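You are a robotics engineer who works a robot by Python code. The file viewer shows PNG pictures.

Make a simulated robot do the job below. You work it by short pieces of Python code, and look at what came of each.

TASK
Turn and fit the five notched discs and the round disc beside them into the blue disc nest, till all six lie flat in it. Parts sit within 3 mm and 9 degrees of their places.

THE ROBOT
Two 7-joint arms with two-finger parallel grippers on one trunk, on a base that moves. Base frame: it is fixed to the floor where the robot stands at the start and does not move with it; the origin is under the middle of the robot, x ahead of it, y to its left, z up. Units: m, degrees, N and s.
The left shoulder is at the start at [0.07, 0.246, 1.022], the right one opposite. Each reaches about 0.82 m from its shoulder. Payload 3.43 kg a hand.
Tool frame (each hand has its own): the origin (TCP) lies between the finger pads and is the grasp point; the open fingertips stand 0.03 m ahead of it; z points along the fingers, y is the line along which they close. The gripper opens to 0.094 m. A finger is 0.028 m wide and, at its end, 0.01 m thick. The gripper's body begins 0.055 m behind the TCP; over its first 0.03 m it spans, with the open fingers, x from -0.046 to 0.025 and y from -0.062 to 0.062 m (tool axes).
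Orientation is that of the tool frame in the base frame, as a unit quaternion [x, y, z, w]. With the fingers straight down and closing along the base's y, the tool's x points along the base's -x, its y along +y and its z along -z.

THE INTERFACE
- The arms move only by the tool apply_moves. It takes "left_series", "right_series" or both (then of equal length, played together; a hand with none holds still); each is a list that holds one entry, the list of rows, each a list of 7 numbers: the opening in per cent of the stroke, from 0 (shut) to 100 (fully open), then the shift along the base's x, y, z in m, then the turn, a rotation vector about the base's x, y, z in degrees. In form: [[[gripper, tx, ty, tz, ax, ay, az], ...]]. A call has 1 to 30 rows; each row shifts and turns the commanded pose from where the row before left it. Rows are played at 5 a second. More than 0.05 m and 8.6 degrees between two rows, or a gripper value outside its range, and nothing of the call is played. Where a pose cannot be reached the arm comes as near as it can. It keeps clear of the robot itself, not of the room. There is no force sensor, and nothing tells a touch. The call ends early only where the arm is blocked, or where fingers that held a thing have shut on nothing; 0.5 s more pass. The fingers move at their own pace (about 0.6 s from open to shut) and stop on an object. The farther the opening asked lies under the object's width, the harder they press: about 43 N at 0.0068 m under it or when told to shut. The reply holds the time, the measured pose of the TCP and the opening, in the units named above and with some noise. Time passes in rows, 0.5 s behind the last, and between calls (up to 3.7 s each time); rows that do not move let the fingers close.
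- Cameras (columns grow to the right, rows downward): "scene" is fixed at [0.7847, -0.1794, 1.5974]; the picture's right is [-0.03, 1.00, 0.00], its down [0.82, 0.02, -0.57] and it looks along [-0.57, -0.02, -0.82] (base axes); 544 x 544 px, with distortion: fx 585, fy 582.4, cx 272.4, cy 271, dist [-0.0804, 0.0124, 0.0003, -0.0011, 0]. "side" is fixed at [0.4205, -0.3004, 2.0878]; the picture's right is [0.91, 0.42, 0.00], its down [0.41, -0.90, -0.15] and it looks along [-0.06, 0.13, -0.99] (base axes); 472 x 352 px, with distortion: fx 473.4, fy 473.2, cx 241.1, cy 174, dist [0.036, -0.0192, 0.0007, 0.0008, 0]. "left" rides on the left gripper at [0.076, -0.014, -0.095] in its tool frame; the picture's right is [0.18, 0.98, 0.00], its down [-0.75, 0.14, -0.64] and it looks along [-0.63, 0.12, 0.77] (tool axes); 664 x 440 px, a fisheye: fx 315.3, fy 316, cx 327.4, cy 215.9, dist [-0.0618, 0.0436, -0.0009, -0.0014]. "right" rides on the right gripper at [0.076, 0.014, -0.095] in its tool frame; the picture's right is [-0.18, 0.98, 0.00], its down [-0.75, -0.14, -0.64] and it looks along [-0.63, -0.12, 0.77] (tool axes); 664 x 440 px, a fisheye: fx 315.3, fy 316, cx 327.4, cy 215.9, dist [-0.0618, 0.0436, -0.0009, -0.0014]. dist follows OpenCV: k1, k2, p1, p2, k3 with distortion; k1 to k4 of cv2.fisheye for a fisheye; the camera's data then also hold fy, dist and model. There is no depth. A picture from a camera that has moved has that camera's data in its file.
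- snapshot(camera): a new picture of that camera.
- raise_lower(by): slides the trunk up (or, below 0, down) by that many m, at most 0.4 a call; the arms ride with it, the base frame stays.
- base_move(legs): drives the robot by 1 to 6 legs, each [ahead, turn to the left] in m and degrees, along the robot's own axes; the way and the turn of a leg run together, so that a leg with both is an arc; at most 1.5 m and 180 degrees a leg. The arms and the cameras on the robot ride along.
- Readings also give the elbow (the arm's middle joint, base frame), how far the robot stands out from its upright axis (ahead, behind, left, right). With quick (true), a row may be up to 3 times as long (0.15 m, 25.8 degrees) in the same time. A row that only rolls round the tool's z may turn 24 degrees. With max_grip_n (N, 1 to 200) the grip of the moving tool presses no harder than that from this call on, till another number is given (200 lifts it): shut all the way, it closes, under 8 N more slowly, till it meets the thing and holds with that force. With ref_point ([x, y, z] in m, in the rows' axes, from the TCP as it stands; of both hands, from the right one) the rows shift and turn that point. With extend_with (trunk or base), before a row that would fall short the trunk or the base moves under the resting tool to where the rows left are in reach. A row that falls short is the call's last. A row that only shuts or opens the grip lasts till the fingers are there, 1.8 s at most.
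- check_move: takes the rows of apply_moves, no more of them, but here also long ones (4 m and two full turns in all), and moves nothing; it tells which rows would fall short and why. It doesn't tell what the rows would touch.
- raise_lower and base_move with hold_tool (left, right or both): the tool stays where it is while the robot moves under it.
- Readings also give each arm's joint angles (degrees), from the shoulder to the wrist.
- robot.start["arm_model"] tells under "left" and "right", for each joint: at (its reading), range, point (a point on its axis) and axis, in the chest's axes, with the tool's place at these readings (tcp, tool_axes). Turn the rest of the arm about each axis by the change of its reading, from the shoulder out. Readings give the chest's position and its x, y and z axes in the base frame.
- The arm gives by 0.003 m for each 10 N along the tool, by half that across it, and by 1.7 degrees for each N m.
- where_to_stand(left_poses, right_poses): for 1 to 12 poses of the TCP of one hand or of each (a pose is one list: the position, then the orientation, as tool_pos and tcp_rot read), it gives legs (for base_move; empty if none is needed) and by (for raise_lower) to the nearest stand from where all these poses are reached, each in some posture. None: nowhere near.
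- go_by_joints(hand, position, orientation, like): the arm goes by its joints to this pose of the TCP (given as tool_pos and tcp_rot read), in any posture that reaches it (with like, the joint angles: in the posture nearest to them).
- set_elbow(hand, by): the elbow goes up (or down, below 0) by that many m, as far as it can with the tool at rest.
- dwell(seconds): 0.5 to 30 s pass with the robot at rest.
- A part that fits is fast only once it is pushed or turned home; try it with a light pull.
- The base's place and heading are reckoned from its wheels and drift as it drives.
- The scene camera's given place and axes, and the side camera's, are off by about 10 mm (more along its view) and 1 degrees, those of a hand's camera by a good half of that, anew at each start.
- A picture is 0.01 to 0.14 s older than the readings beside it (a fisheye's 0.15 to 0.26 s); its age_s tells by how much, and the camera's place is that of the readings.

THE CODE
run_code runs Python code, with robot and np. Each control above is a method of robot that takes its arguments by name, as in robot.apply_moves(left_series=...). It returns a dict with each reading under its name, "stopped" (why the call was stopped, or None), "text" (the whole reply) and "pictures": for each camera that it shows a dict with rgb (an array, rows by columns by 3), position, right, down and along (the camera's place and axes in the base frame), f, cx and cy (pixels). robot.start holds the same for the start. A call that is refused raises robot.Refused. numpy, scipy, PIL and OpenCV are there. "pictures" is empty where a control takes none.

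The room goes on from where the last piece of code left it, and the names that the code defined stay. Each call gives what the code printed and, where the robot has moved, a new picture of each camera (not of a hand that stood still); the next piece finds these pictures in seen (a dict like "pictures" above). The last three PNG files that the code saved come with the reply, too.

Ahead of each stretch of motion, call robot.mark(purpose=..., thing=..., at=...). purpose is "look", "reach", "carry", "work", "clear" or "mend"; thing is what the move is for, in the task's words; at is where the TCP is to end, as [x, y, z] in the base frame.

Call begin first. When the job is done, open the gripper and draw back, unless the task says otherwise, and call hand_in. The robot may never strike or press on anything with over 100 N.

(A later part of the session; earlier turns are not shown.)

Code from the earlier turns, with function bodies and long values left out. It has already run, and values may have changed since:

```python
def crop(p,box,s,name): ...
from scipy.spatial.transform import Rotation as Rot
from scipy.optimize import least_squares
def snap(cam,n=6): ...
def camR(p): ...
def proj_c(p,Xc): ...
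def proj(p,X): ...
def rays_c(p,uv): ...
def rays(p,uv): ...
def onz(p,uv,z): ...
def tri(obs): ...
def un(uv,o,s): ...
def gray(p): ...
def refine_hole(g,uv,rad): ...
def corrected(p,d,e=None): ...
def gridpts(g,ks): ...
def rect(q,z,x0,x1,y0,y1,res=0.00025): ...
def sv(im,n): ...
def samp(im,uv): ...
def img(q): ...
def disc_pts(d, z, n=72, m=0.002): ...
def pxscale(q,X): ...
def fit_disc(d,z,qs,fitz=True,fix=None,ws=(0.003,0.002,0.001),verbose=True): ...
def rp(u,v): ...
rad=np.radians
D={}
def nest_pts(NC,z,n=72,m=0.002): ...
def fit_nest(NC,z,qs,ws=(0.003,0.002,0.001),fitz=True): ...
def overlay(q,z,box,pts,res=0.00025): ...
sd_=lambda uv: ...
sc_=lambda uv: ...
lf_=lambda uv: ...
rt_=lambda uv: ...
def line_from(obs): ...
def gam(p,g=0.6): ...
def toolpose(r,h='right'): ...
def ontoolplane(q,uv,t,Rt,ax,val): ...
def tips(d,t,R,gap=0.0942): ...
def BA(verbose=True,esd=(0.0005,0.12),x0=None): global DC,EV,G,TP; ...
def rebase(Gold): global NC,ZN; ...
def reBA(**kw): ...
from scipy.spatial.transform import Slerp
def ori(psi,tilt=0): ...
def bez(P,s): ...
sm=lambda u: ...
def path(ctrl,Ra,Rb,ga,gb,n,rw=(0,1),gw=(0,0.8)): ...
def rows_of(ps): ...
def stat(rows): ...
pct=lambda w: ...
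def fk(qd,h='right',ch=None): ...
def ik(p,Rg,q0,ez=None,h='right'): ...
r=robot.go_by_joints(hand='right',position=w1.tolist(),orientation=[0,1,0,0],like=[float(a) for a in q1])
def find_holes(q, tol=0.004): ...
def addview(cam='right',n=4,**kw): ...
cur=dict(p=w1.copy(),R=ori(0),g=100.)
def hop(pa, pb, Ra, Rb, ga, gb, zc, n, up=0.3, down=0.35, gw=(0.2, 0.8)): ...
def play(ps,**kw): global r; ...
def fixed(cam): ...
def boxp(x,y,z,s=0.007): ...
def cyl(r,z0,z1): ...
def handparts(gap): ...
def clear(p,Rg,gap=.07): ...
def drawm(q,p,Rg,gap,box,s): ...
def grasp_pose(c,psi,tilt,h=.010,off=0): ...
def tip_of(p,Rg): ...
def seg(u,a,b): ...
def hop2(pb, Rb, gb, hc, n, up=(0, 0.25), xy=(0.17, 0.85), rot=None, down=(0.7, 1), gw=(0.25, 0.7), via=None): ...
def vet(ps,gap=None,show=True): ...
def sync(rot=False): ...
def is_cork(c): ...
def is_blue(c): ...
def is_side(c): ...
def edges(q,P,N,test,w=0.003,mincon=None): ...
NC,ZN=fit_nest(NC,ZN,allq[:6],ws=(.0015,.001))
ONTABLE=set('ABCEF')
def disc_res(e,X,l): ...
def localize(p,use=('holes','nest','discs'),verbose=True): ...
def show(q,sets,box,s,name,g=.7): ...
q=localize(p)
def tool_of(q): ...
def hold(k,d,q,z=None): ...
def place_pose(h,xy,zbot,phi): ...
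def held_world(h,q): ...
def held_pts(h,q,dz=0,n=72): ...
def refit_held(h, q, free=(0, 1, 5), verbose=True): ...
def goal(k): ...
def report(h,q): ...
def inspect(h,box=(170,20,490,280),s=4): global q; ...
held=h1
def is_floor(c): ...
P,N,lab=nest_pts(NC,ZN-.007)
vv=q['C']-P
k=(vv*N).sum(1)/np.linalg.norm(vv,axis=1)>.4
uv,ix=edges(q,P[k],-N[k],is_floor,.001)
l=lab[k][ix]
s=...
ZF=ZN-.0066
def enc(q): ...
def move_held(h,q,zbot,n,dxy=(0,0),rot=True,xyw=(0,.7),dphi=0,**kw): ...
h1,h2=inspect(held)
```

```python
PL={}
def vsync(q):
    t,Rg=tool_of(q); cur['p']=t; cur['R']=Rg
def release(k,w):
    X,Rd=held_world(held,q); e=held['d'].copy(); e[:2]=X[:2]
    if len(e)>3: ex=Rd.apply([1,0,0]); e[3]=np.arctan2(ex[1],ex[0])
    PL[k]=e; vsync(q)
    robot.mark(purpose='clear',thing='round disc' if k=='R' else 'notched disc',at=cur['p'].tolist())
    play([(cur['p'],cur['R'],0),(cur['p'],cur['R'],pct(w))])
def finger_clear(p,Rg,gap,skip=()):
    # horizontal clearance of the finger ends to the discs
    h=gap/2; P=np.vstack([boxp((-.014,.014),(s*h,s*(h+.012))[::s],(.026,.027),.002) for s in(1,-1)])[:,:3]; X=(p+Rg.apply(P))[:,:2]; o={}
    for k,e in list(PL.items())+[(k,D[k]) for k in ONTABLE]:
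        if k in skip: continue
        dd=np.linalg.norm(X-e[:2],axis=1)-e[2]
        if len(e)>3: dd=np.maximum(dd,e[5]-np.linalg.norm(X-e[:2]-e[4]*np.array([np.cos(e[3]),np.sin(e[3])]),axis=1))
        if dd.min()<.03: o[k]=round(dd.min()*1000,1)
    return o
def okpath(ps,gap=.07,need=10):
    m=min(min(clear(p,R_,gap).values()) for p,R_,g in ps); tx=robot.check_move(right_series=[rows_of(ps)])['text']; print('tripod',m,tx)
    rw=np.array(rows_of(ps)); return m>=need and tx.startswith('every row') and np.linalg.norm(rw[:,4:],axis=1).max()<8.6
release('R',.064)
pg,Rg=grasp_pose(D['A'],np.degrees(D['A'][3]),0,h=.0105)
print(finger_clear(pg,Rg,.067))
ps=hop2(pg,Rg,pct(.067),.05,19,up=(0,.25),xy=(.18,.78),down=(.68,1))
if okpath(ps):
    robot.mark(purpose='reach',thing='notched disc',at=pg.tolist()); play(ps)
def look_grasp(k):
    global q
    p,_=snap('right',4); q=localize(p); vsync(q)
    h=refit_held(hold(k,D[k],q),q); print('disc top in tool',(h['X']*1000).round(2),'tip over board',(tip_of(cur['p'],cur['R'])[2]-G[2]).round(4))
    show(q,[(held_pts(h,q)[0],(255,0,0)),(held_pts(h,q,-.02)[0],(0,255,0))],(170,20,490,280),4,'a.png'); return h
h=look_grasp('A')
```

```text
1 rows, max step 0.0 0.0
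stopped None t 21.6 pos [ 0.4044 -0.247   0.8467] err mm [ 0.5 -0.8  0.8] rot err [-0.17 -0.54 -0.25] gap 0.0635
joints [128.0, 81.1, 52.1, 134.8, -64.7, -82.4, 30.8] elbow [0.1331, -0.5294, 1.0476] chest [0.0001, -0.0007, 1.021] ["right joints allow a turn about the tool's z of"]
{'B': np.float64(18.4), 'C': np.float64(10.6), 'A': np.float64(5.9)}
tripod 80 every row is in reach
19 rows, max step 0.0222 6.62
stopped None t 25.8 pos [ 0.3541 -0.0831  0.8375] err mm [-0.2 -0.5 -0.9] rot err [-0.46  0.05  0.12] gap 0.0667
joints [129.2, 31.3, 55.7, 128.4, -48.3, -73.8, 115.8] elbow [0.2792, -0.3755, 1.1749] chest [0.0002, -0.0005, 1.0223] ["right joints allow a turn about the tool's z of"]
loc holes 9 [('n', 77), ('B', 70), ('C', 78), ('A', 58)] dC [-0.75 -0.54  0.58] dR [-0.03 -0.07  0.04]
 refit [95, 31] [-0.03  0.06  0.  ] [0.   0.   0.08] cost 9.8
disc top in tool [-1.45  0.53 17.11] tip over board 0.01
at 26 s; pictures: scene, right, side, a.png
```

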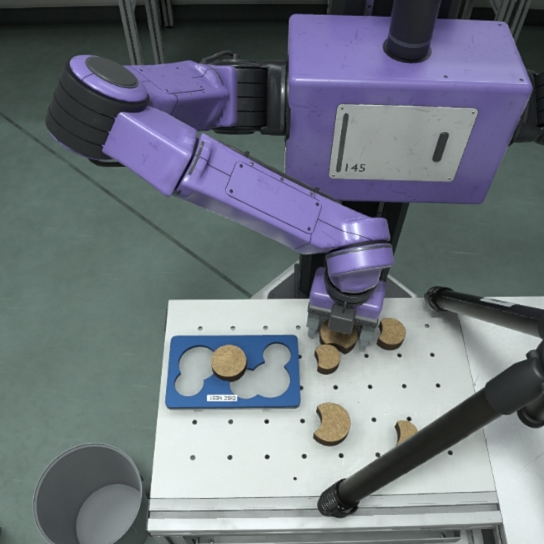

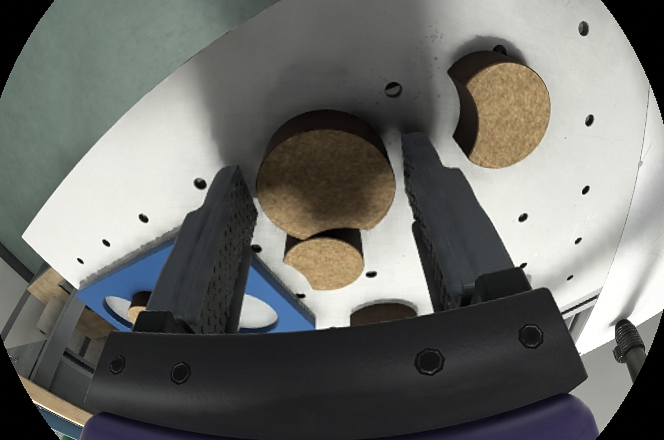

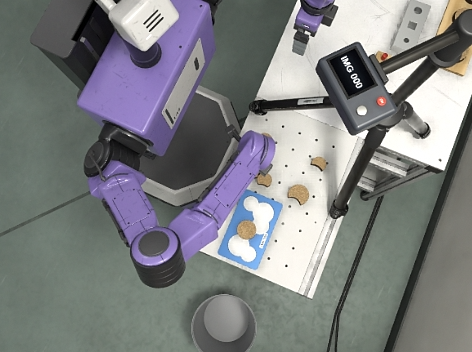

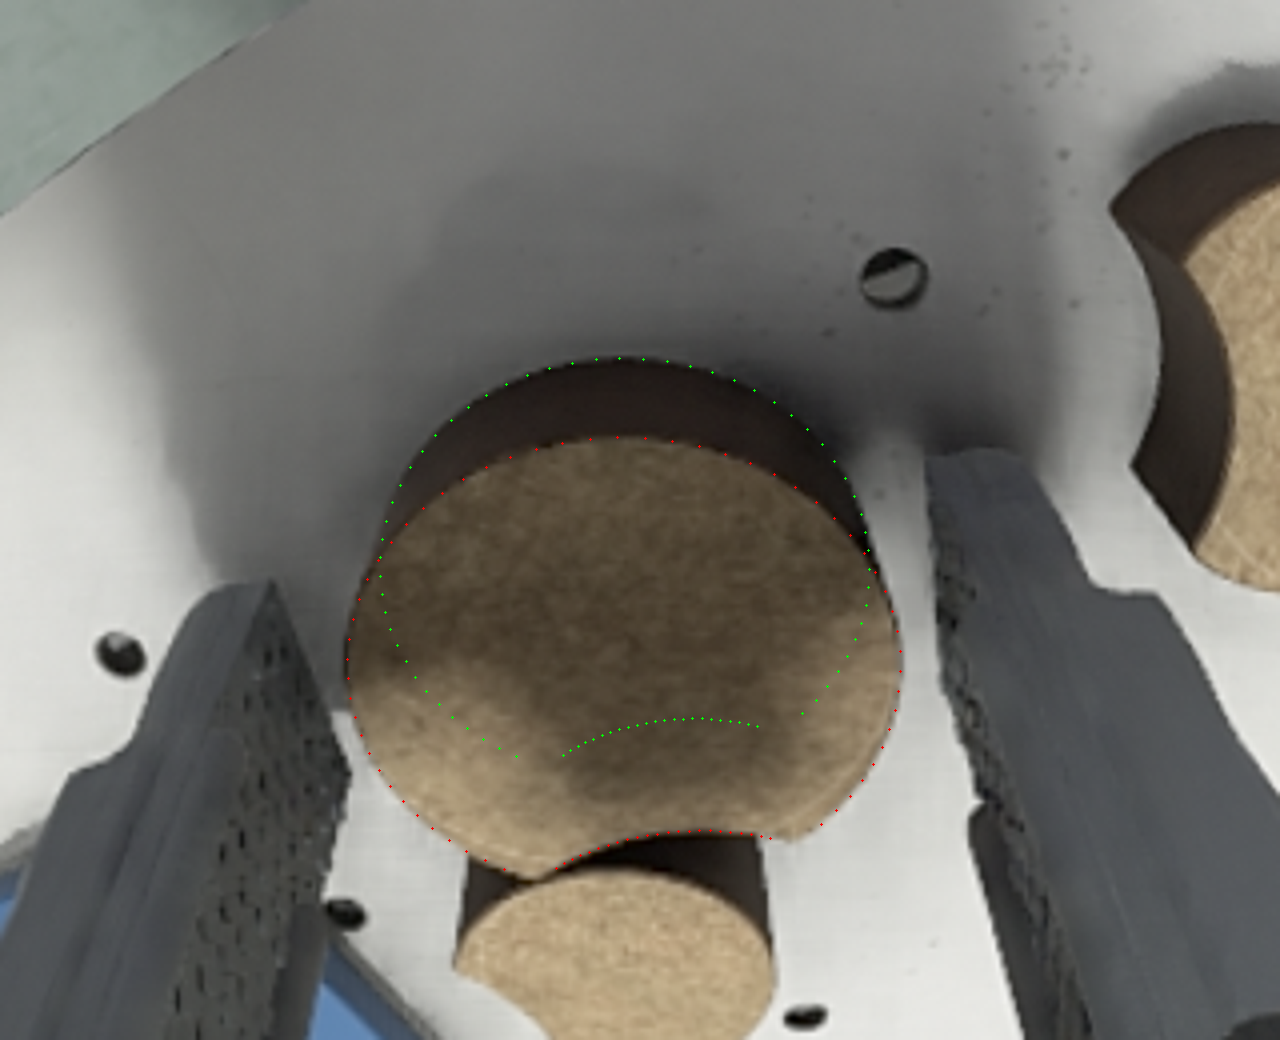

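```python
def check_placed():
    qs=[fixed('scene'),fixed('side'),fixed('left')]
    for k in PL:
        xy,phi=goal(k); d,z=fit_disc(PL[k],ZF+.02,qs[:2],fitz=False,fix=[2,4,5],ws=(.002,.001),verbose=False)
        print(k,'off',((d[:2]-xy)*1000).round(2),'' if phi is None else round((np.degrees(d[3]-phi)+180)%360-180,1))
def close(k):
    global held
    robot.mark(purpose='reach',thing='notched disc',at=cur['p'].tolist())
    play([(cur['p'],cur['R'],cur['g']),(cur['p'],cur['R'],0)],max_grip_n=15)
    ONTABLE.discard(k); held=look_grasp(k)
def preplace(h,back=.003,hz=.005):
    xy,phi=goal(h['k']); return place_pose(h,xy-back*np.array([np.cos(phi),np.sin(phi)]),ZN+hz,phi)
check_placed()
close('A')
pp,Rp=preplace(held); print(finger_clear(*place_pose(held,goal('A')[0],ZF,goal('A')[1]),.0556))
ps=hop2(pp,Rp,0,.050,24,up=(0,.22),xy=(.15,.8),down=(.76,1))
for i in range(1,len(ps)): ps[i]=(ps[i][0]+np.array([-.002,.0007,0])*min(1,i/1.5)*(1-sm(seg(i,4,12))),)+ps[i][1:]
if .052<r['right_finger_gap']<.058 and okpath(ps):
    robot.mark(purpose='carry',thing='notched disc',at=pp.tolist()); play(ps)
    h1,h2=inspect(held)
```

```text
R off [-0.19 -0.35] 
1 rows, max step 0.0 0.0
stopped None t 27.5 pos [ 0.3542 -0.0836  0.8373] err mm [ 1.5 -1.  -0.6] rot err [-0.25  0.15 -0.09] gap 0.0551
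joints [128.6, 31.6, 56.1, 128.4, -48.5, -74.4, 116.1] elbow [0.283, -0.3782, 1.1702] chest [0.0001, -0.0005, 1.0223] ["right joints allow a turn about the tool's z of"]
loc holes 11 [('n', 75), ('B', 71), ('C', 78)] dC [-0.64 -0.66 -0.56] dR [ 0.03 -0.09  0.04]
 refit [77, 29] [-0.03 -0.97  0.  ] [ 0.    0.   -0.16] cost 6.4
disc top in tool [-1.07 -0.13 15.66] tip over board 0.0085
{'R': np.float64(17.2)}
tripod 79 every row is in reach
24 rows, max step 0.0207 8.08
stopped None t 32.6 pos [ 0.4044 -0.2924  0.8537] err mm [0.3 0.1 1.5] rot err [-0.06  0.08 -0.42] gap 0.0551
joints [120.7, 76.3, 61.6, 126.1, -50.4, -105.2, -6.0] elbow [0.1578, -0.5213, 1.0559] chest [0.0002, -0.0006, 1.0219] ["right joints allow a turn about the tool's z of"]
loc holes 0 [('n', 151)] dC [-0.22  0.53  0.09] dR [ 0.16  0.09 -0.07]
  off mm [ 0.43 -2.74] bottom off [ 0.35 -2.68] bottom over nest top 6.89 tilt [ 0.23 -0.17] dphi -0.40
loc holes 5 [('n', 151)] dC [0.06 0.4  0.61] dR [ 0.05  0.17 -0.04]
  off mm [ 0.55 -3.05] bottom off [ 0.44 -3.03] bottom over nest top 7.26 tilt [ 0.31 -0.07] dphi -0.38
 refit [112, 33] [ 0.03 -0.09  0.  ] [0.   0.   0.23] cost 12.9
  off mm [ 0.64 -3.03] bottom off [ 0.53 -3.01] bottom over nest top 7.26 tilt [ 0.31 -0.07] dphi -0.15
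 refit [114, 33] [-0.11 -0.03  0.29] [0.37 0.64 0.39] cost 10.0
  off mm [ 0.57 -3.17] bottom off [ 0.32 -3.36] bottom over nest top 7.55 tilt [0.71 0.55] dphi 0.02
at 33 s; pictures: scene, right, side, a.png
```

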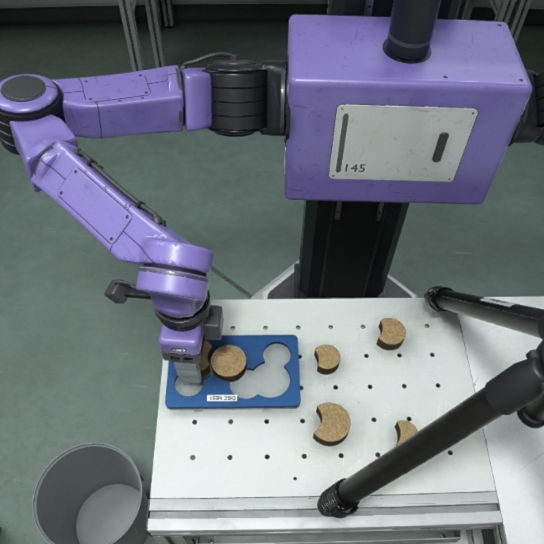

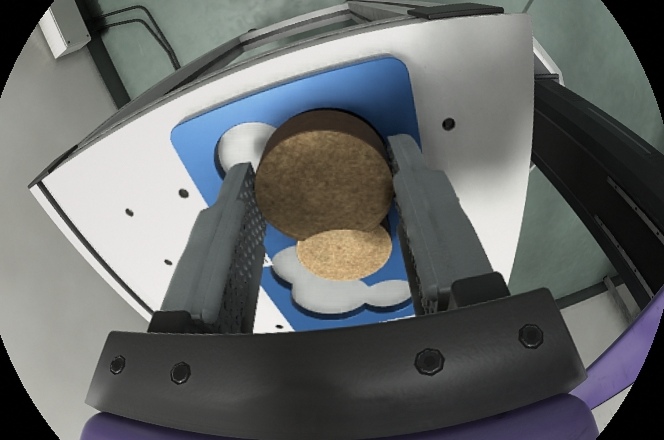

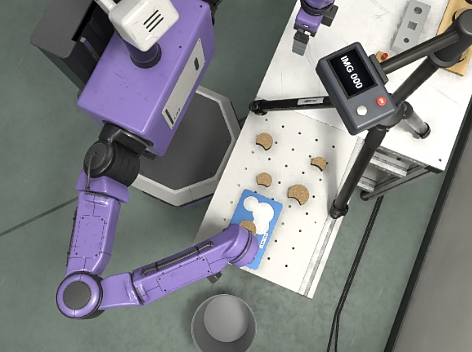

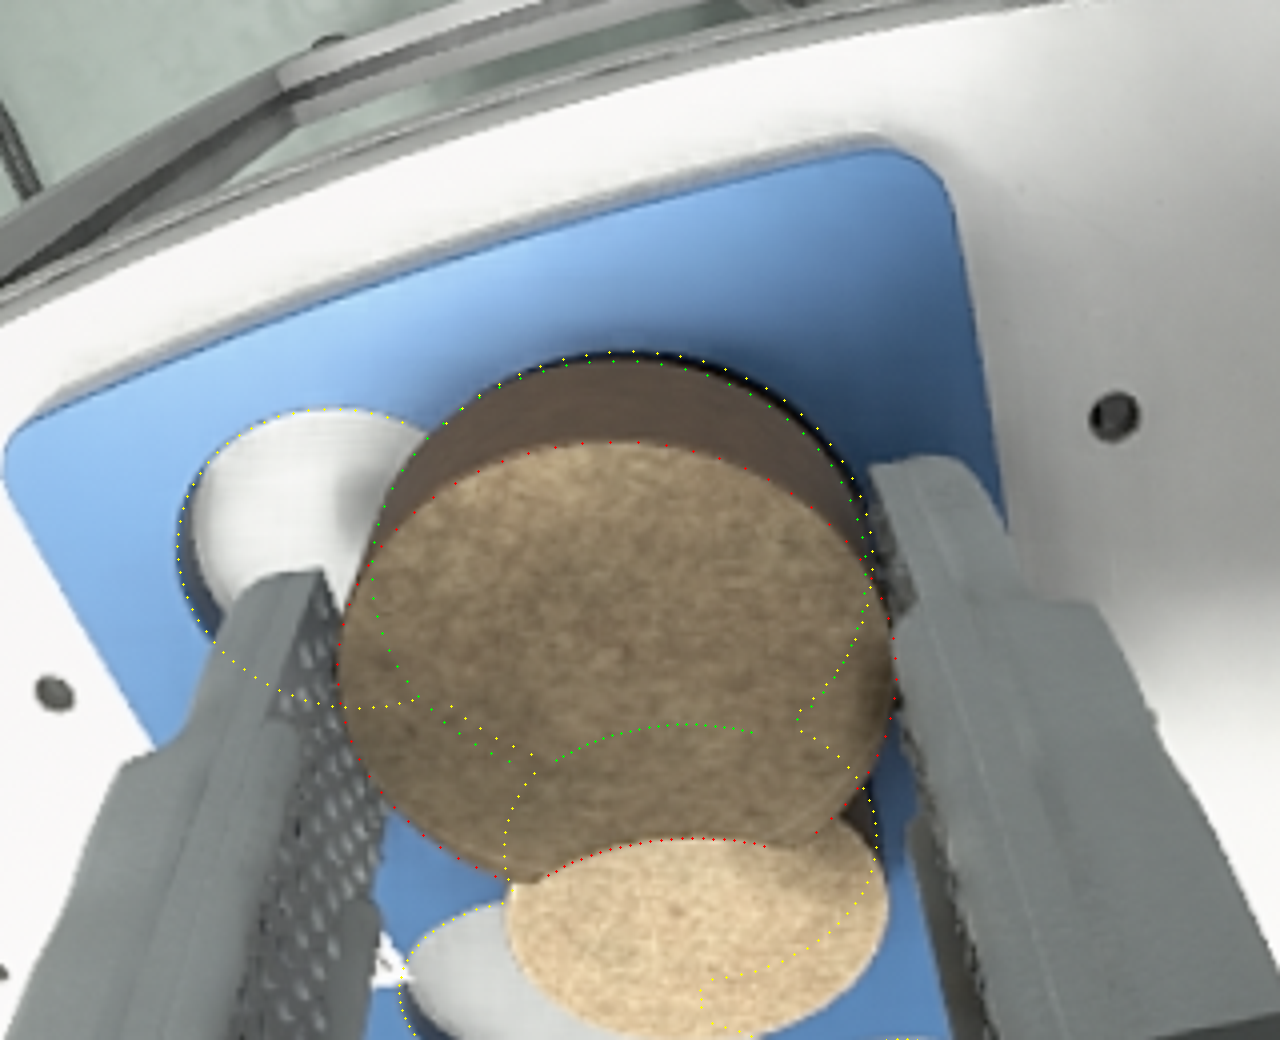

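```python
def offs(h,q):
    X,Rd=held_world(h,q); n=Rd.apply([0,0,1]); return X[:2]-.02*n[:2]-goal(h['k'])[0],X[2]-.02-ZN
held=h1
move_held(held,q,ZN+.0018,5,dxy=(0,-.00015))
h1,h2=inspect(held); o,hz=offs(h1,q)
if np.linalg.norm(o)<.0007:
    held=h1; move_held(held,q,ZF+.0003,4,dxy=(0,-.0001),xyw=(0,.5)); h1,h2=inspect(held)
```

```text
5 rows, max step 0.0019 0.15
stopped None t 33.9 pos [ 0.4027 -0.2905  0.8479] err mm [-1.5 -0.8 -1.1] rot err [ 0.01 -0.32  0.13] gap 0.0551
joints [120.0, 76.3, 61.2, 126.9, -52.2, -103.7, -6.3] elbow [0.1564, -0.5235, 1.0554] chest [0.0001, -0.0007, 1.0219] ["right joints allow a turn about the tool's z of"]
loc holes 0 [('n', 148)] dC [ 1.19 -0.47 -0.71] dR [ 0.1   0.05 -0.12]
  off mm [-0.06 -0.48] bottom off [ 0.03 -0.45] bottom over nest top 0.34 tilt [-0.24 -0.09] dphi 0.12
loc holes 4 [('n', 148)] dC [ 1.36 -0.8  -0.96] dR [ 0.17  0.02 -0.09]
  off mm [ 0.13 -0.67] bottom off [ 0.22 -0.61] bottom over nest top 0.20 tilt [-0.27 -0.17] dphi 0.15
 refit [115, 24] [0.04 0.1  0.  ] [ 0.    0.   -0.19] cost 10.1
  off mm [ 0.03 -0.62] bottom off [ 0.12 -0.56] bottom over nest top 0.19 tilt [-0.27 -0.17] dphi -0.04
 refit [114, 23] [ 0.12  0.08 -0.11] [0.62 0.27 0.1 ] cost 7.8
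  off mm [ 0.06 -0.54] bottom off [-0.07 -0.56] bottom over nest top 0.08 tilt [0.37 0.07] dphi 0.25
4 rows, max step 0.0022 0.16
stopped None t 35.0 pos [ 0.4034 -0.2905  0.8425] err mm [-0.9 -0.8  1.6] rot err [ 0.01 -0.32 -0.06] gap 0.0551
joints [119.4, 76.3, 60.8, 126.9, -53.4, -102.6, -6.8] elbow [0.1567, -0.5192, 1.0531] chest [0.0001, -0.0006, 1.0219] ["right joints allow a turn about the tool's z of"]
loc holes 0 [('n', 115)] dC [ 0.37 -0.61 -0.36] dR [ 0.14 -0.01 -0.1 ]
  off mm [-0.36 -0.  ] bottom off [-0.25  0.04] bottom over nest top -5.93 tilt [-0.3  -0.13] dphi -0.07
loc holes 4 [('n', 116)] dC [ 0.39 -1.02 -0.04] dR [ 0.12  0.   -0.08]
  off mm [-0.4  -0.43] bottom off [-0.29 -0.4 ] bottom over nest top -5.64 tilt [-0.29 -0.11] dphi -0.04
 refit [116, 4] [ 0.1  -0.08  0.  ] [0.   0.   0.48] cost 7.2
  off mm [-0.31 -0.34] bottom off [-0.21 -0.3 ] bottom over nest top -5.64 tilt [-0.29 -0.11] dphi 0.43
 refit [116, 5] [ 0.3  -0.13 -0.35] [ 0.13 -0.46  0.54] cost 6.5
  off mm [-0.24 -0.15] bottom off [-0.18  0.06] bottom over nest top -6.00 tilt [-0.19 -0.58] dphi 0.50
at 35 s; pictures: scene, right, side, a.png
```

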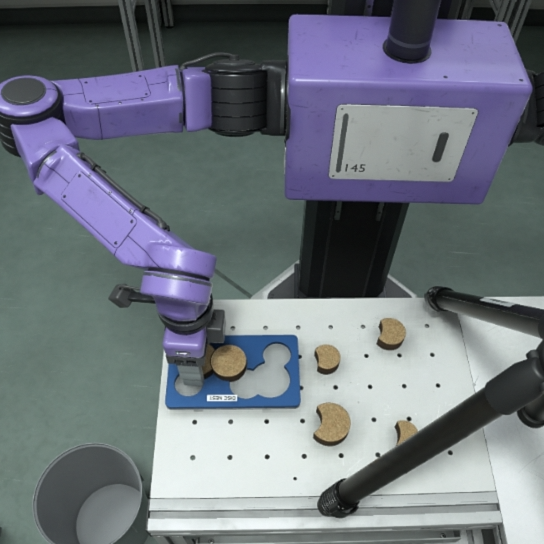

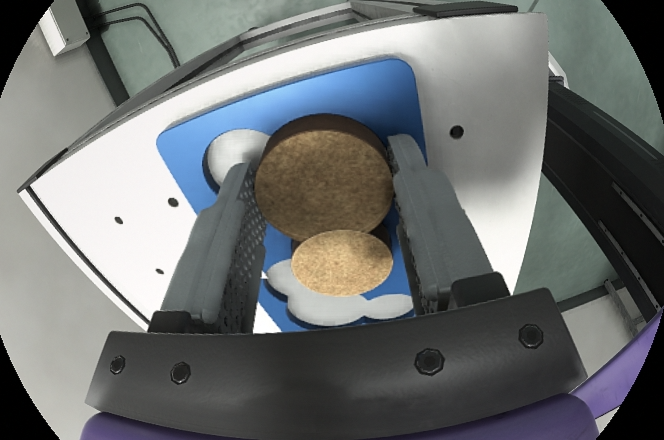

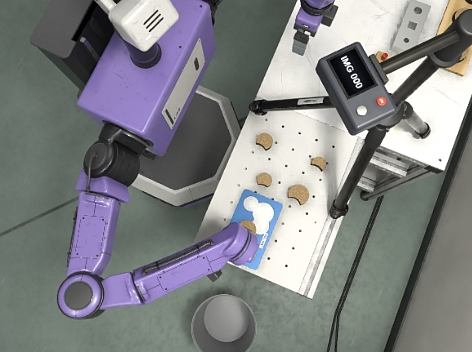

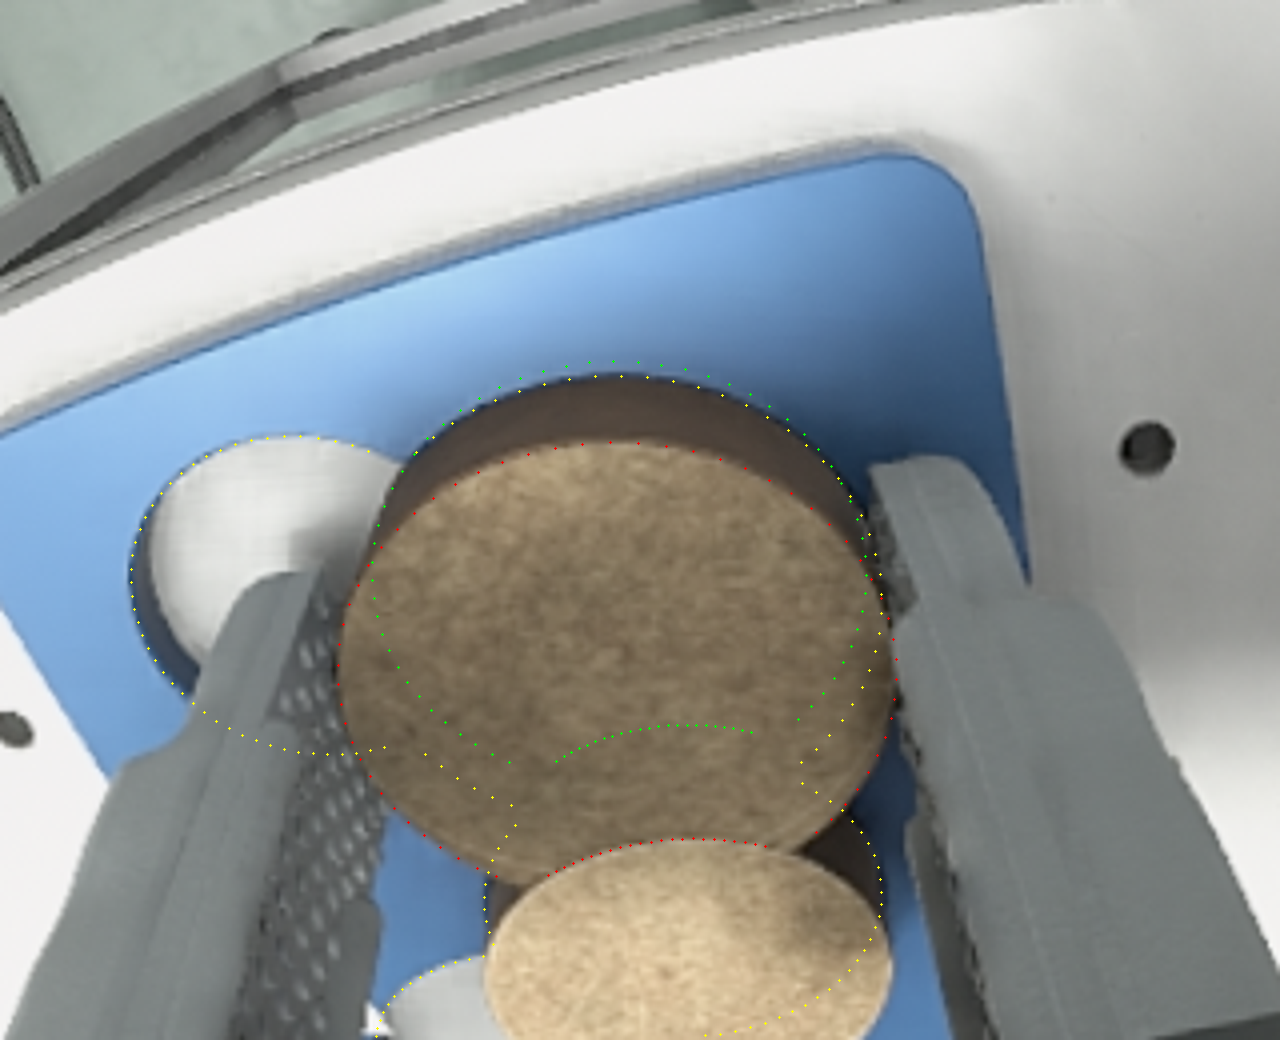

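```python
release('A',.067)
pg,Rg=grasp_pose(D['C'],np.degrees(D['C'][3])+180,0,h=.011,off=-.002)
print(finger_clear(pg,Rg,.06),clear(pg,Rg,.06))
ps=hop2(pg,Rg,pct(.06),.048,21,up=(0,.22),xy=(.15,.8),down=(.7,1),gw=(.3,.7))
if okpath(ps,.06):
    robot.mark(purpose='reach',thing='notched disc',at=pg.tolist()); play(ps)
    h=look_grasp('C'); check_placed()
```

```text
1 rows, max step 0.0 0.0
stopped None t 35.7 pos [ 0.4035 -0.2907  0.8423] err mm [-0.3 -0.7  0.7] rot err [-0.17  0.37 -0.01] gap 0.0672
joints [119.4, 76.0, 60.7, 126.5, -52.9, -102.8, -6.8] elbow [0.1593, -0.5213, 1.0548] chest [0.0001, -0.0006, 1.0219] ["right joints allow a turn about the tool's z of"]
{'C': np.float64(7.5)} {'body': 34, 'box': 18, 'flange': 38, 'wrist': 46, 'cam': 126, 'fing': 36}
tripod 18 every row is in reach
21 rows, max step 0.0315 0.7
stopped None t 40.3 pos [ 0.3498 -0.006   0.8388] err mm [ 0.8  0.8 -0.1] rot err [-0.32  0.03  0.06] gap 0.0612
joints [115.2, 21.0, 70.5, 119.2, -49.1, -84.1, 35.6] elbow [0.3286, -0.32, 1.1342] chest [0.0002, -0.0005, 1.022] ["right joints allow a turn about the tool's z of"]
loc holes 8 [('E', 54), ('B', 53), ('C', 11), ('F', 68)] dC [ 0.3  -0.12 -0.65] dR [0.   0.13 0.15]
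 refit [19, 47] [ 0.16 -0.21  0.  ] [0.   0.   0.38] cost 3.1
disc top in tool [-1.29 -0.88 17.79] tip over board 0.0107
R off [-0.22 -0.15] 
A off [-0.18 -0.78] -0.5
at 40 s; pictures: scene, right, side, a.png
```

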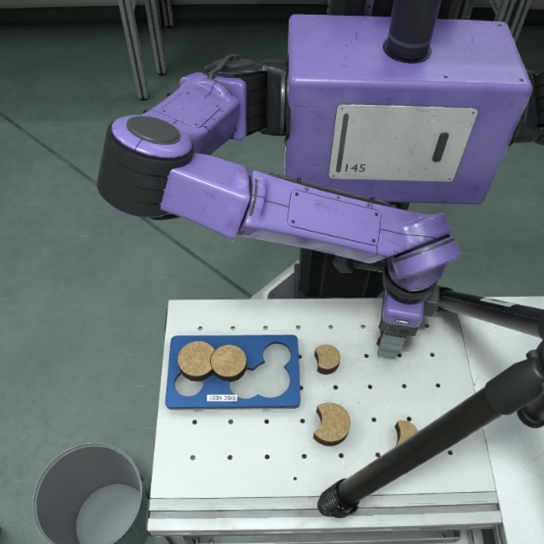

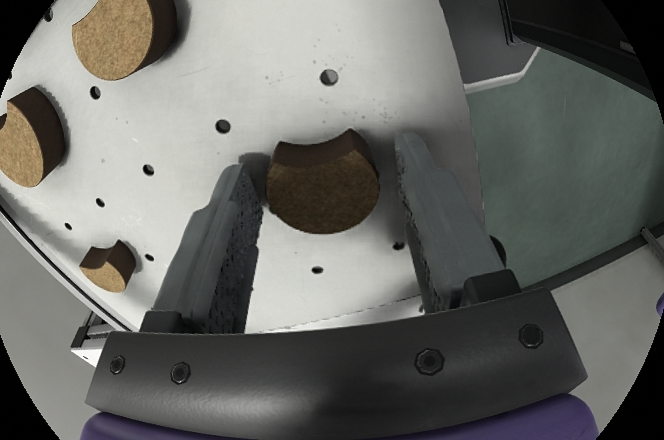

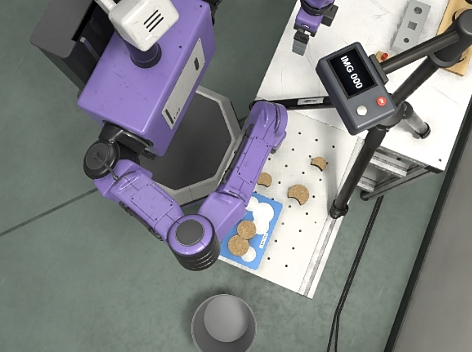

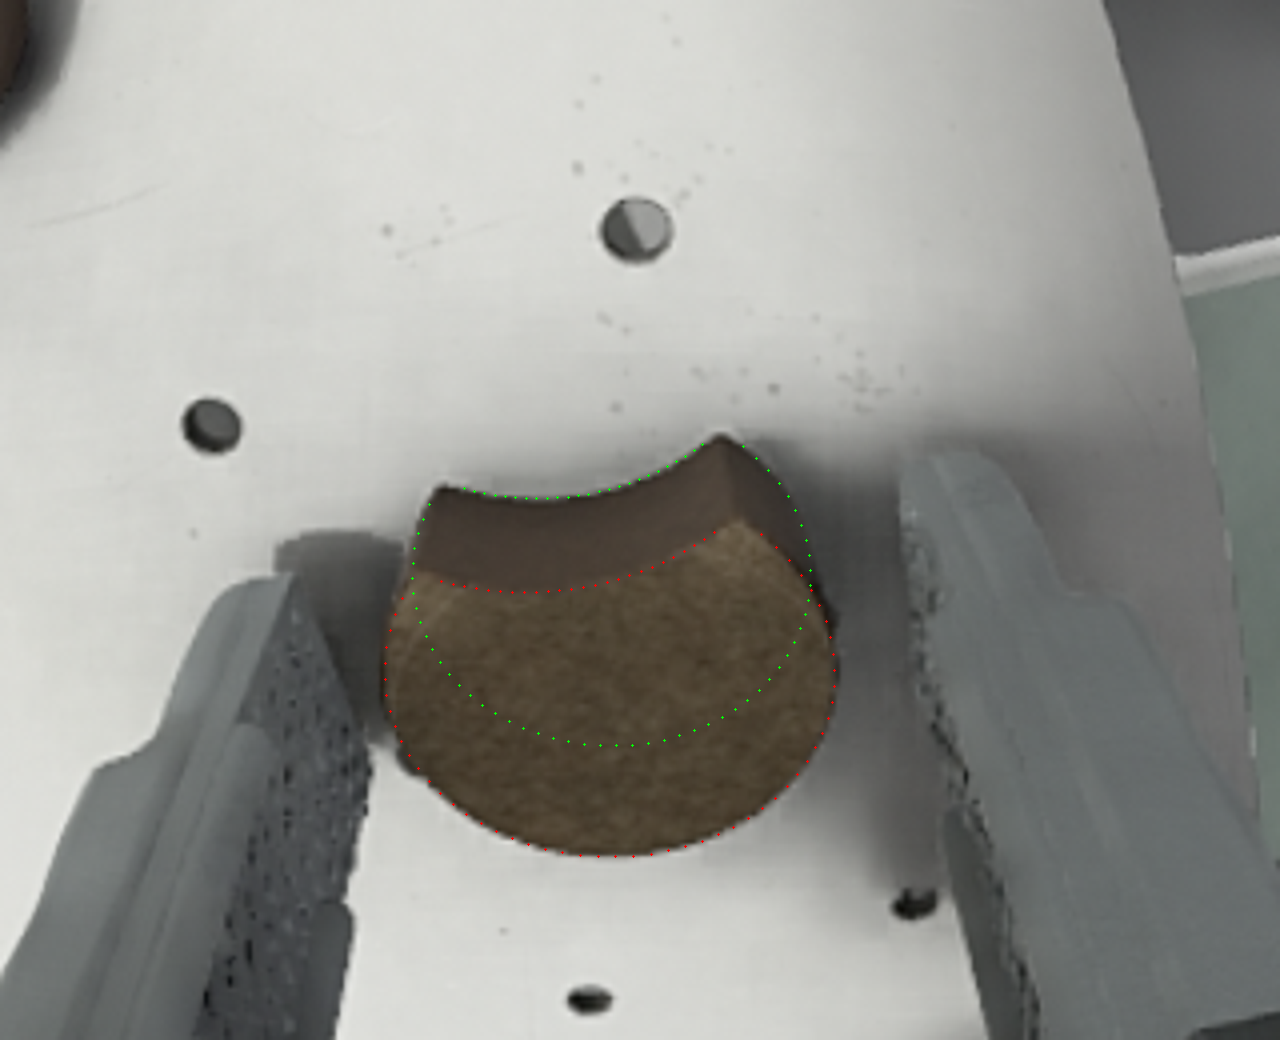

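```python
def is_cork(c): return (c[...,0]>33)&(c[...,0]>1.35*c[...,2])&(c[...,1]>np.where(c[...,0]>80,1.15,1.27)*c[...,2])
D['C'][2]=.0227
close('C')
pp,Rp=preplace(held); print(finger_clear(*place_pose(held,goal('C')[0],ZF,goal('C')[1]),.0454))
ps=hop2(pp,Rp,0,.048,20,up=(0,.25),xy=(.13,.78),down=(.74,1))
if .043<r['right_finger_gap']<.048 and okpath(ps,.046):
    robot.mark(purpose='carry',thing='notched disc',at=pp.tolist()); play(ps)
    h1,h2=inspect(held)
```

```text
1 rows, max step 0.0 0.0
stopped None t 42.3 pos [ 0.3503 -0.0057  0.8391] err mm [2.2 0.3 0.5] rot err [-0.01 -0.25 -0.24] gap 0.0453
joints [115.2, 20.9, 70.5, 119.0, -49.0, -84.2, 35.5] elbow [0.3295, -0.3233, 1.1352] chest [0.0001, -0.0005, 1.022] ["right joints allow a turn about the tool's z of"]
loc holes 8 [('E', 55), ('B', 52), ('F', 67)] dC [ 0.45 -0.22 -0.84] dR [0.05 0.16 0.09]
 refit [68, 47] [ 0.05 -0.25  0.  ] [0.   0.   0.23] cost 7.0
disc top in tool [-1.18 -0.23 17.8 ] tip over board 0.0107
{'R': np.float64(7.1), 'A': np.float64(28.2)}
tripod 17 every row is in reach
20 rows, max step 0.0261 3.59
stopped None t 46.7 pos [ 0.4356 -0.2158  0.856 ] err mm [-0.7  0.1  1.6] rot err [ 0.06 -0.21 -0.11] gap 0.0453
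joints [124.0, 55.9, 56.3, 119.2, -48.1, -92.7, 41.2] elbow [0.2307, -0.4714, 1.1094] chest [0.0002, -0.0006, 1.0225] ["right joints allow a turn about the tool's z of"]
loc holes 0 [('n', 123)] dC [ 0.21 -0.69 -0.35] dR [ 0.16  0.04 -0.09]
  off mm [2.23 1.81] bottom off [2.28 1.87] bottom over nest top 5.75 tilt [-0.12 -0.17] dphi -0.02
loc holes 16 [('n', 122), ('E', 13), ('B', 71)] dC [ 0.24 -0.73 -0.25] dR [ 0.13  0.02 -0.  ]
  off mm [2.25 1.82] bottom off [2.3  1.88] bottom over nest top 5.86 tilt [-0.15 -0.14] dphi 0.07
 refit [112, 33] [-0.06 -0.07  0.  ] [0.   0.   0.09] cost 14.5
  off mm [2.25 1.91] bottom off [2.3  1.97] bottom over nest top 5.86 tilt [-0.15 -0.14] dphi 0.16
 refit [113, 29] [-0.02  0.02  0.15] [-0.49 -0.51  0.05] cost 12.8
  off mm [2.28 1.82] bottom off [2.08 1.87] bottom over nest top 6.02 tilt [ 0.57 -0.16] dphi 0.12
at 47 s; pictures: scene, right, side, a.png
```

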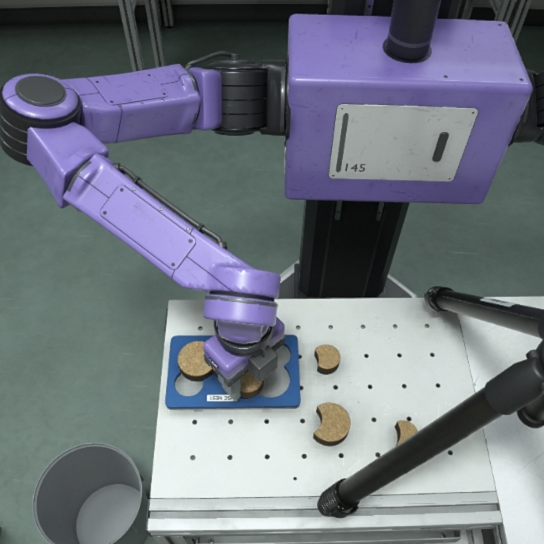

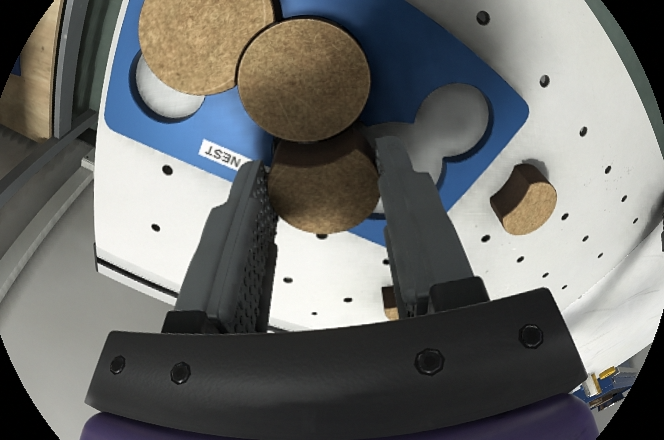

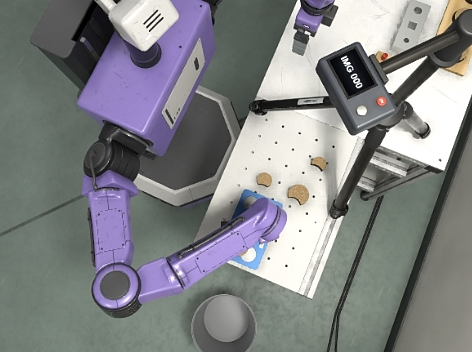

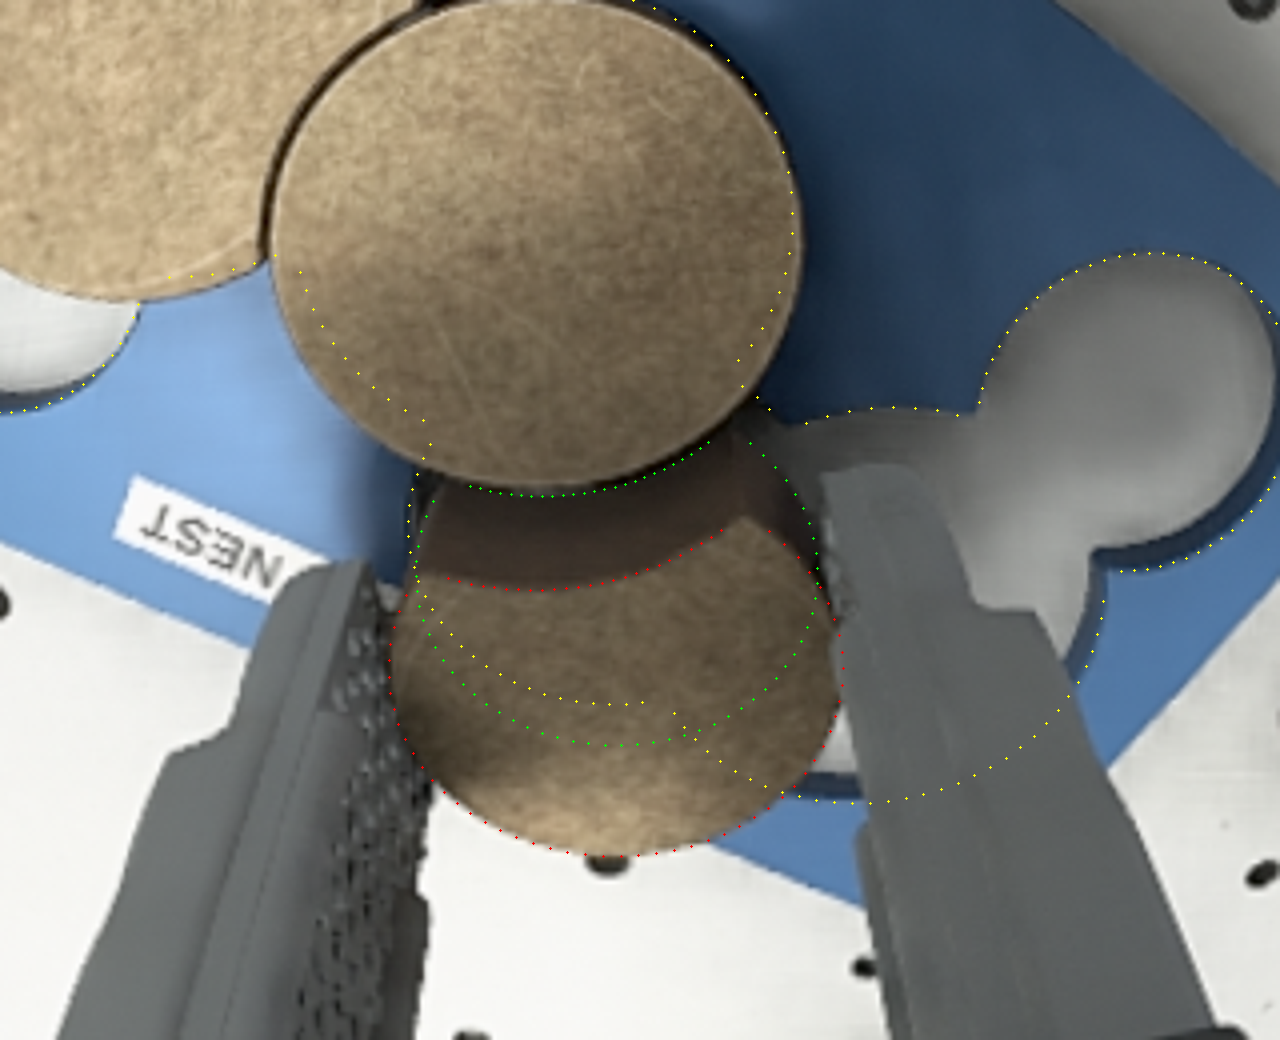

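```python
for k in PL:
    d,z=fit_disc(PL[k],ZF+.02,[q],fitz=True,fix=[2,4,5],ws=(.002,.001)); print(k,(d[:2]-goal(k)[0])*1000,z-ZN)
held=h1
move_held(held,q,ZN+.002,5)
h1,h2=inspect(held); o,hz=offs(held,q)
if np.linalg.norm(o)<.0007:
    move_held(held,q,ZF+.0002,4,xyw=(0,.5)); h1,h2=inspect(held)
```

```text
n [67] mad px 0.13 xy r [ 406.5 -243.4   25.1] z 824.3 
R [-0.33576312 -0.17427841] 0.012711296256830762
  n [51] mad px 0.09 xy r [ 404.9 -289.1   27.6] z 823.4 phi 88.0 dist 45.2 rn 26.0 inner 19.2
A [ 0.35068536 -0.67579977] 0.01187525273821266
5 rows, max step 0.0015 0.11
stopped None t 47.9 pos [ 0.4342 -0.2173  0.8517] err mm [0.1 0.7 0.3] rot err [ 0.11  0.3  -0.28] gap 0.0453
joints [123.9, 56.2, 55.8, 119.4, -48.3, -92.5, 41.4] elbow [0.2285, -0.4731, 1.1093] chest [0.0001, -0.0006, 1.0225] ["right joints allow a turn about the tool's z of"]
loc holes 0 [('n', 118)] dC [-0.02 -0.34 -0.64] dR [ 0.19  0.1  -0.13]
  off mm [-0.1   0.58] bottom off [-0.24  0.68] bottom over nest top 1.43 tilt [ 0.41 -0.28] dphi -0.26
loc holes 17 [('n', 116), ('E', 9), ('B', 71)] dC [-0.17  0.05 -0.55] dR [ 0.03  0.02 -0.17]
  off mm [-0.08  0.63] bottom off [-0.2   0.67] bottom over nest top 1.50 tilt [ 0.33 -0.11] dphi -0.30
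 refit [109, 7] [-0.07  0.01  0.  ] [ 0.    0.   -0.22] cost 10.6
  off mm [-0.02  0.67] bottom off [-0.14  0.71] bottom over nest top 1.50 tilt [ 0.33 -0.11] dphi -0.52
 refit [109, 8] [-0.35  0.1  -0.38] [-0.38  0.07 -0.12] cost 9.2
  off mm [0.24 0.79] bottom off [0.05 0.95] bottom over nest top 1.12 tilt [ 0.54 -0.44] dphi -0.42
at 48 s; pictures: scene, right, side, a.png
```

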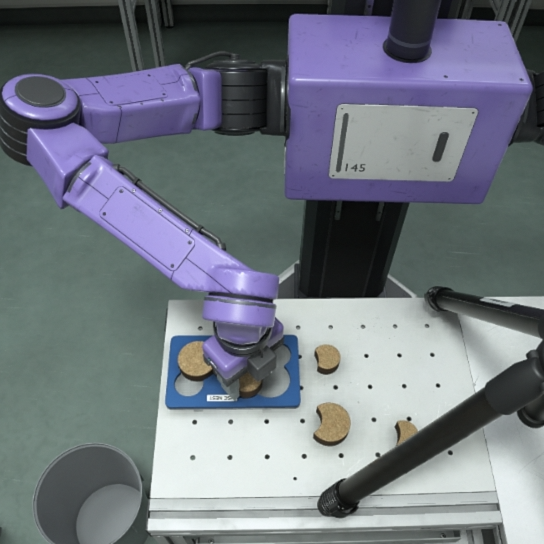

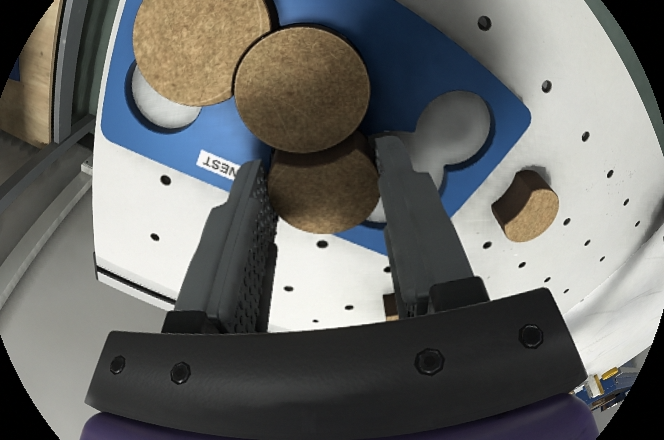

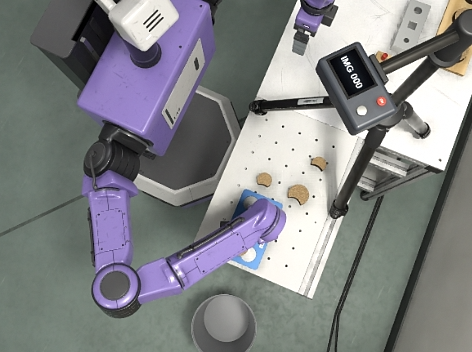

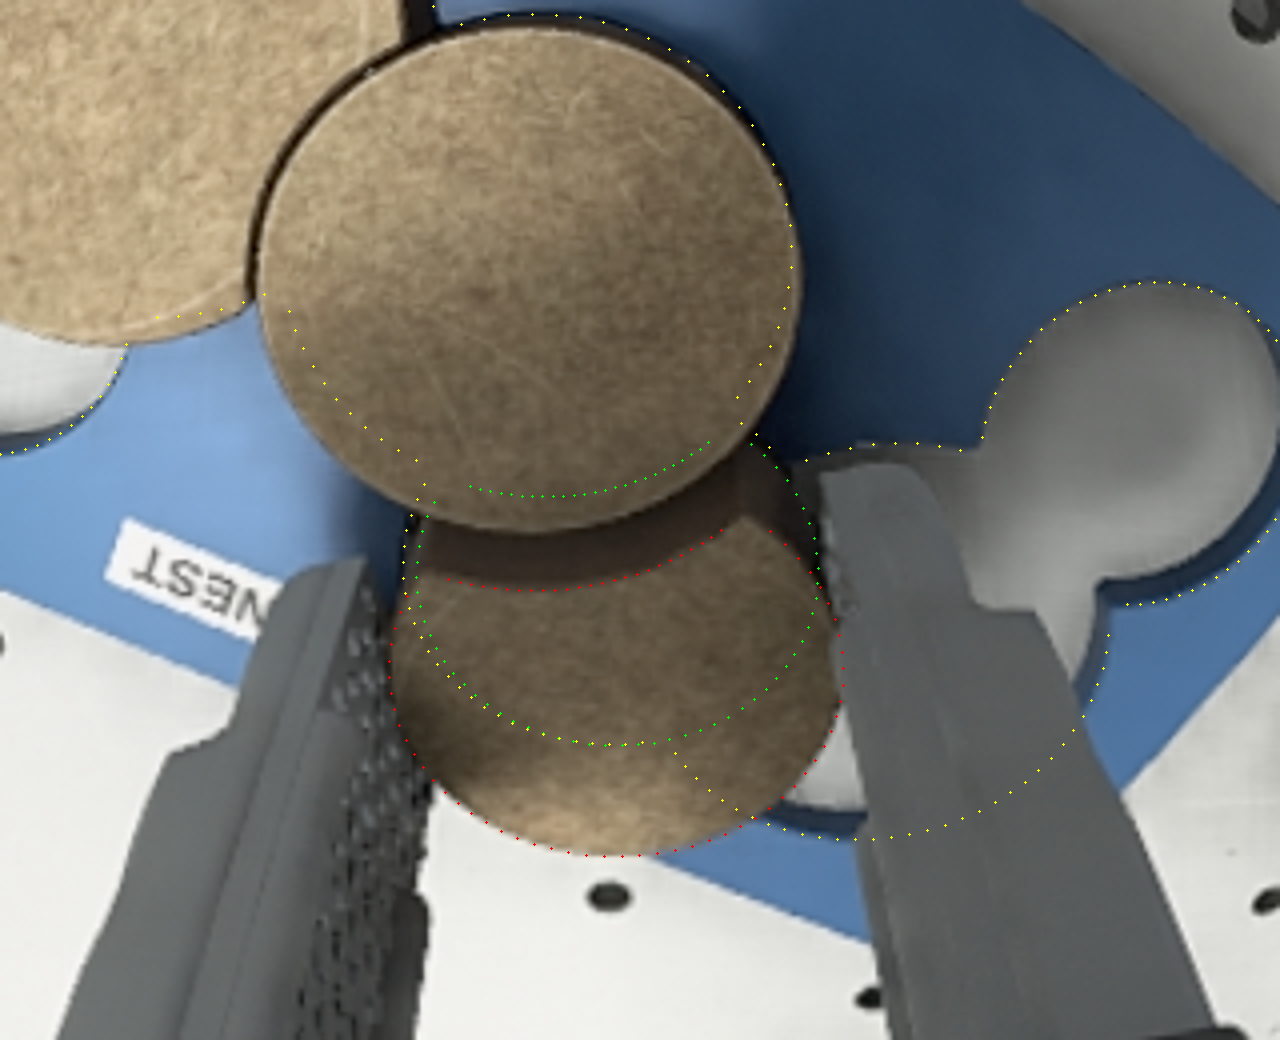

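```python
move_held(held,q,ZF+.0001,5,xyw=(0,.35)); h1,h2=inspect(held)
```

```text
5 rows, max step 0.0024 0.28
stopped None t 49.3 pos [ 0.435  -0.2186  0.8436] err mm [ 0.9 -0.6  0.7] rot err [-0.05 -0.25  0.23] gap 0.0453
joints [123.2, 56.5, 55.3, 119.8, -50.3, -91.2, 40.7] elbow [0.229, -0.4762, 1.1055] chest [0.0002, -0.0006, 1.0225] ["right joints allow a turn about the tool's z of"]
loc holes 0 [('n', 114)] dC [-1.08 -1.32  0.3 ] dR [ 0.21  0.14 -0.17]
  off mm [ 0.14 -0.42] bottom off [ 0.17 -0.31] bottom over nest top -5.56 tilt [-0.07 -0.29] dphi 0.22
loc holes 16 [('n', 115), ('B', 71)] dC [-1.25 -0.96  0.32] dR [ 0.04  0.04 -0.18]
  off mm [ 0.16 -0.37] bottom off [ 0.22 -0.33] bottom over nest top -5.55 tilt [-0.17 -0.12] dphi 0.22
 refit [105, 1] [-0.09  0.08  0.  ] [ 0.    0.   -0.18] cost 12.4
  off mm [ 0.29 -0.37] bottom off [ 0.35 -0.33] bottom over nest top -5.55 tilt [-0.17 -0.12] dphi 0.03
 refit [106, 1] [-0.39  0.11 -0.45] [-0.08  0.26 -0.06] cost 11.9
  off mm [ 0.53 -0.19] bottom off [ 0.64 -0.07] bottom over nest top -6.00 tilt [-0.31 -0.35] dphi 0.16
at 49 s; pictures: scene, right, side, a.png
```

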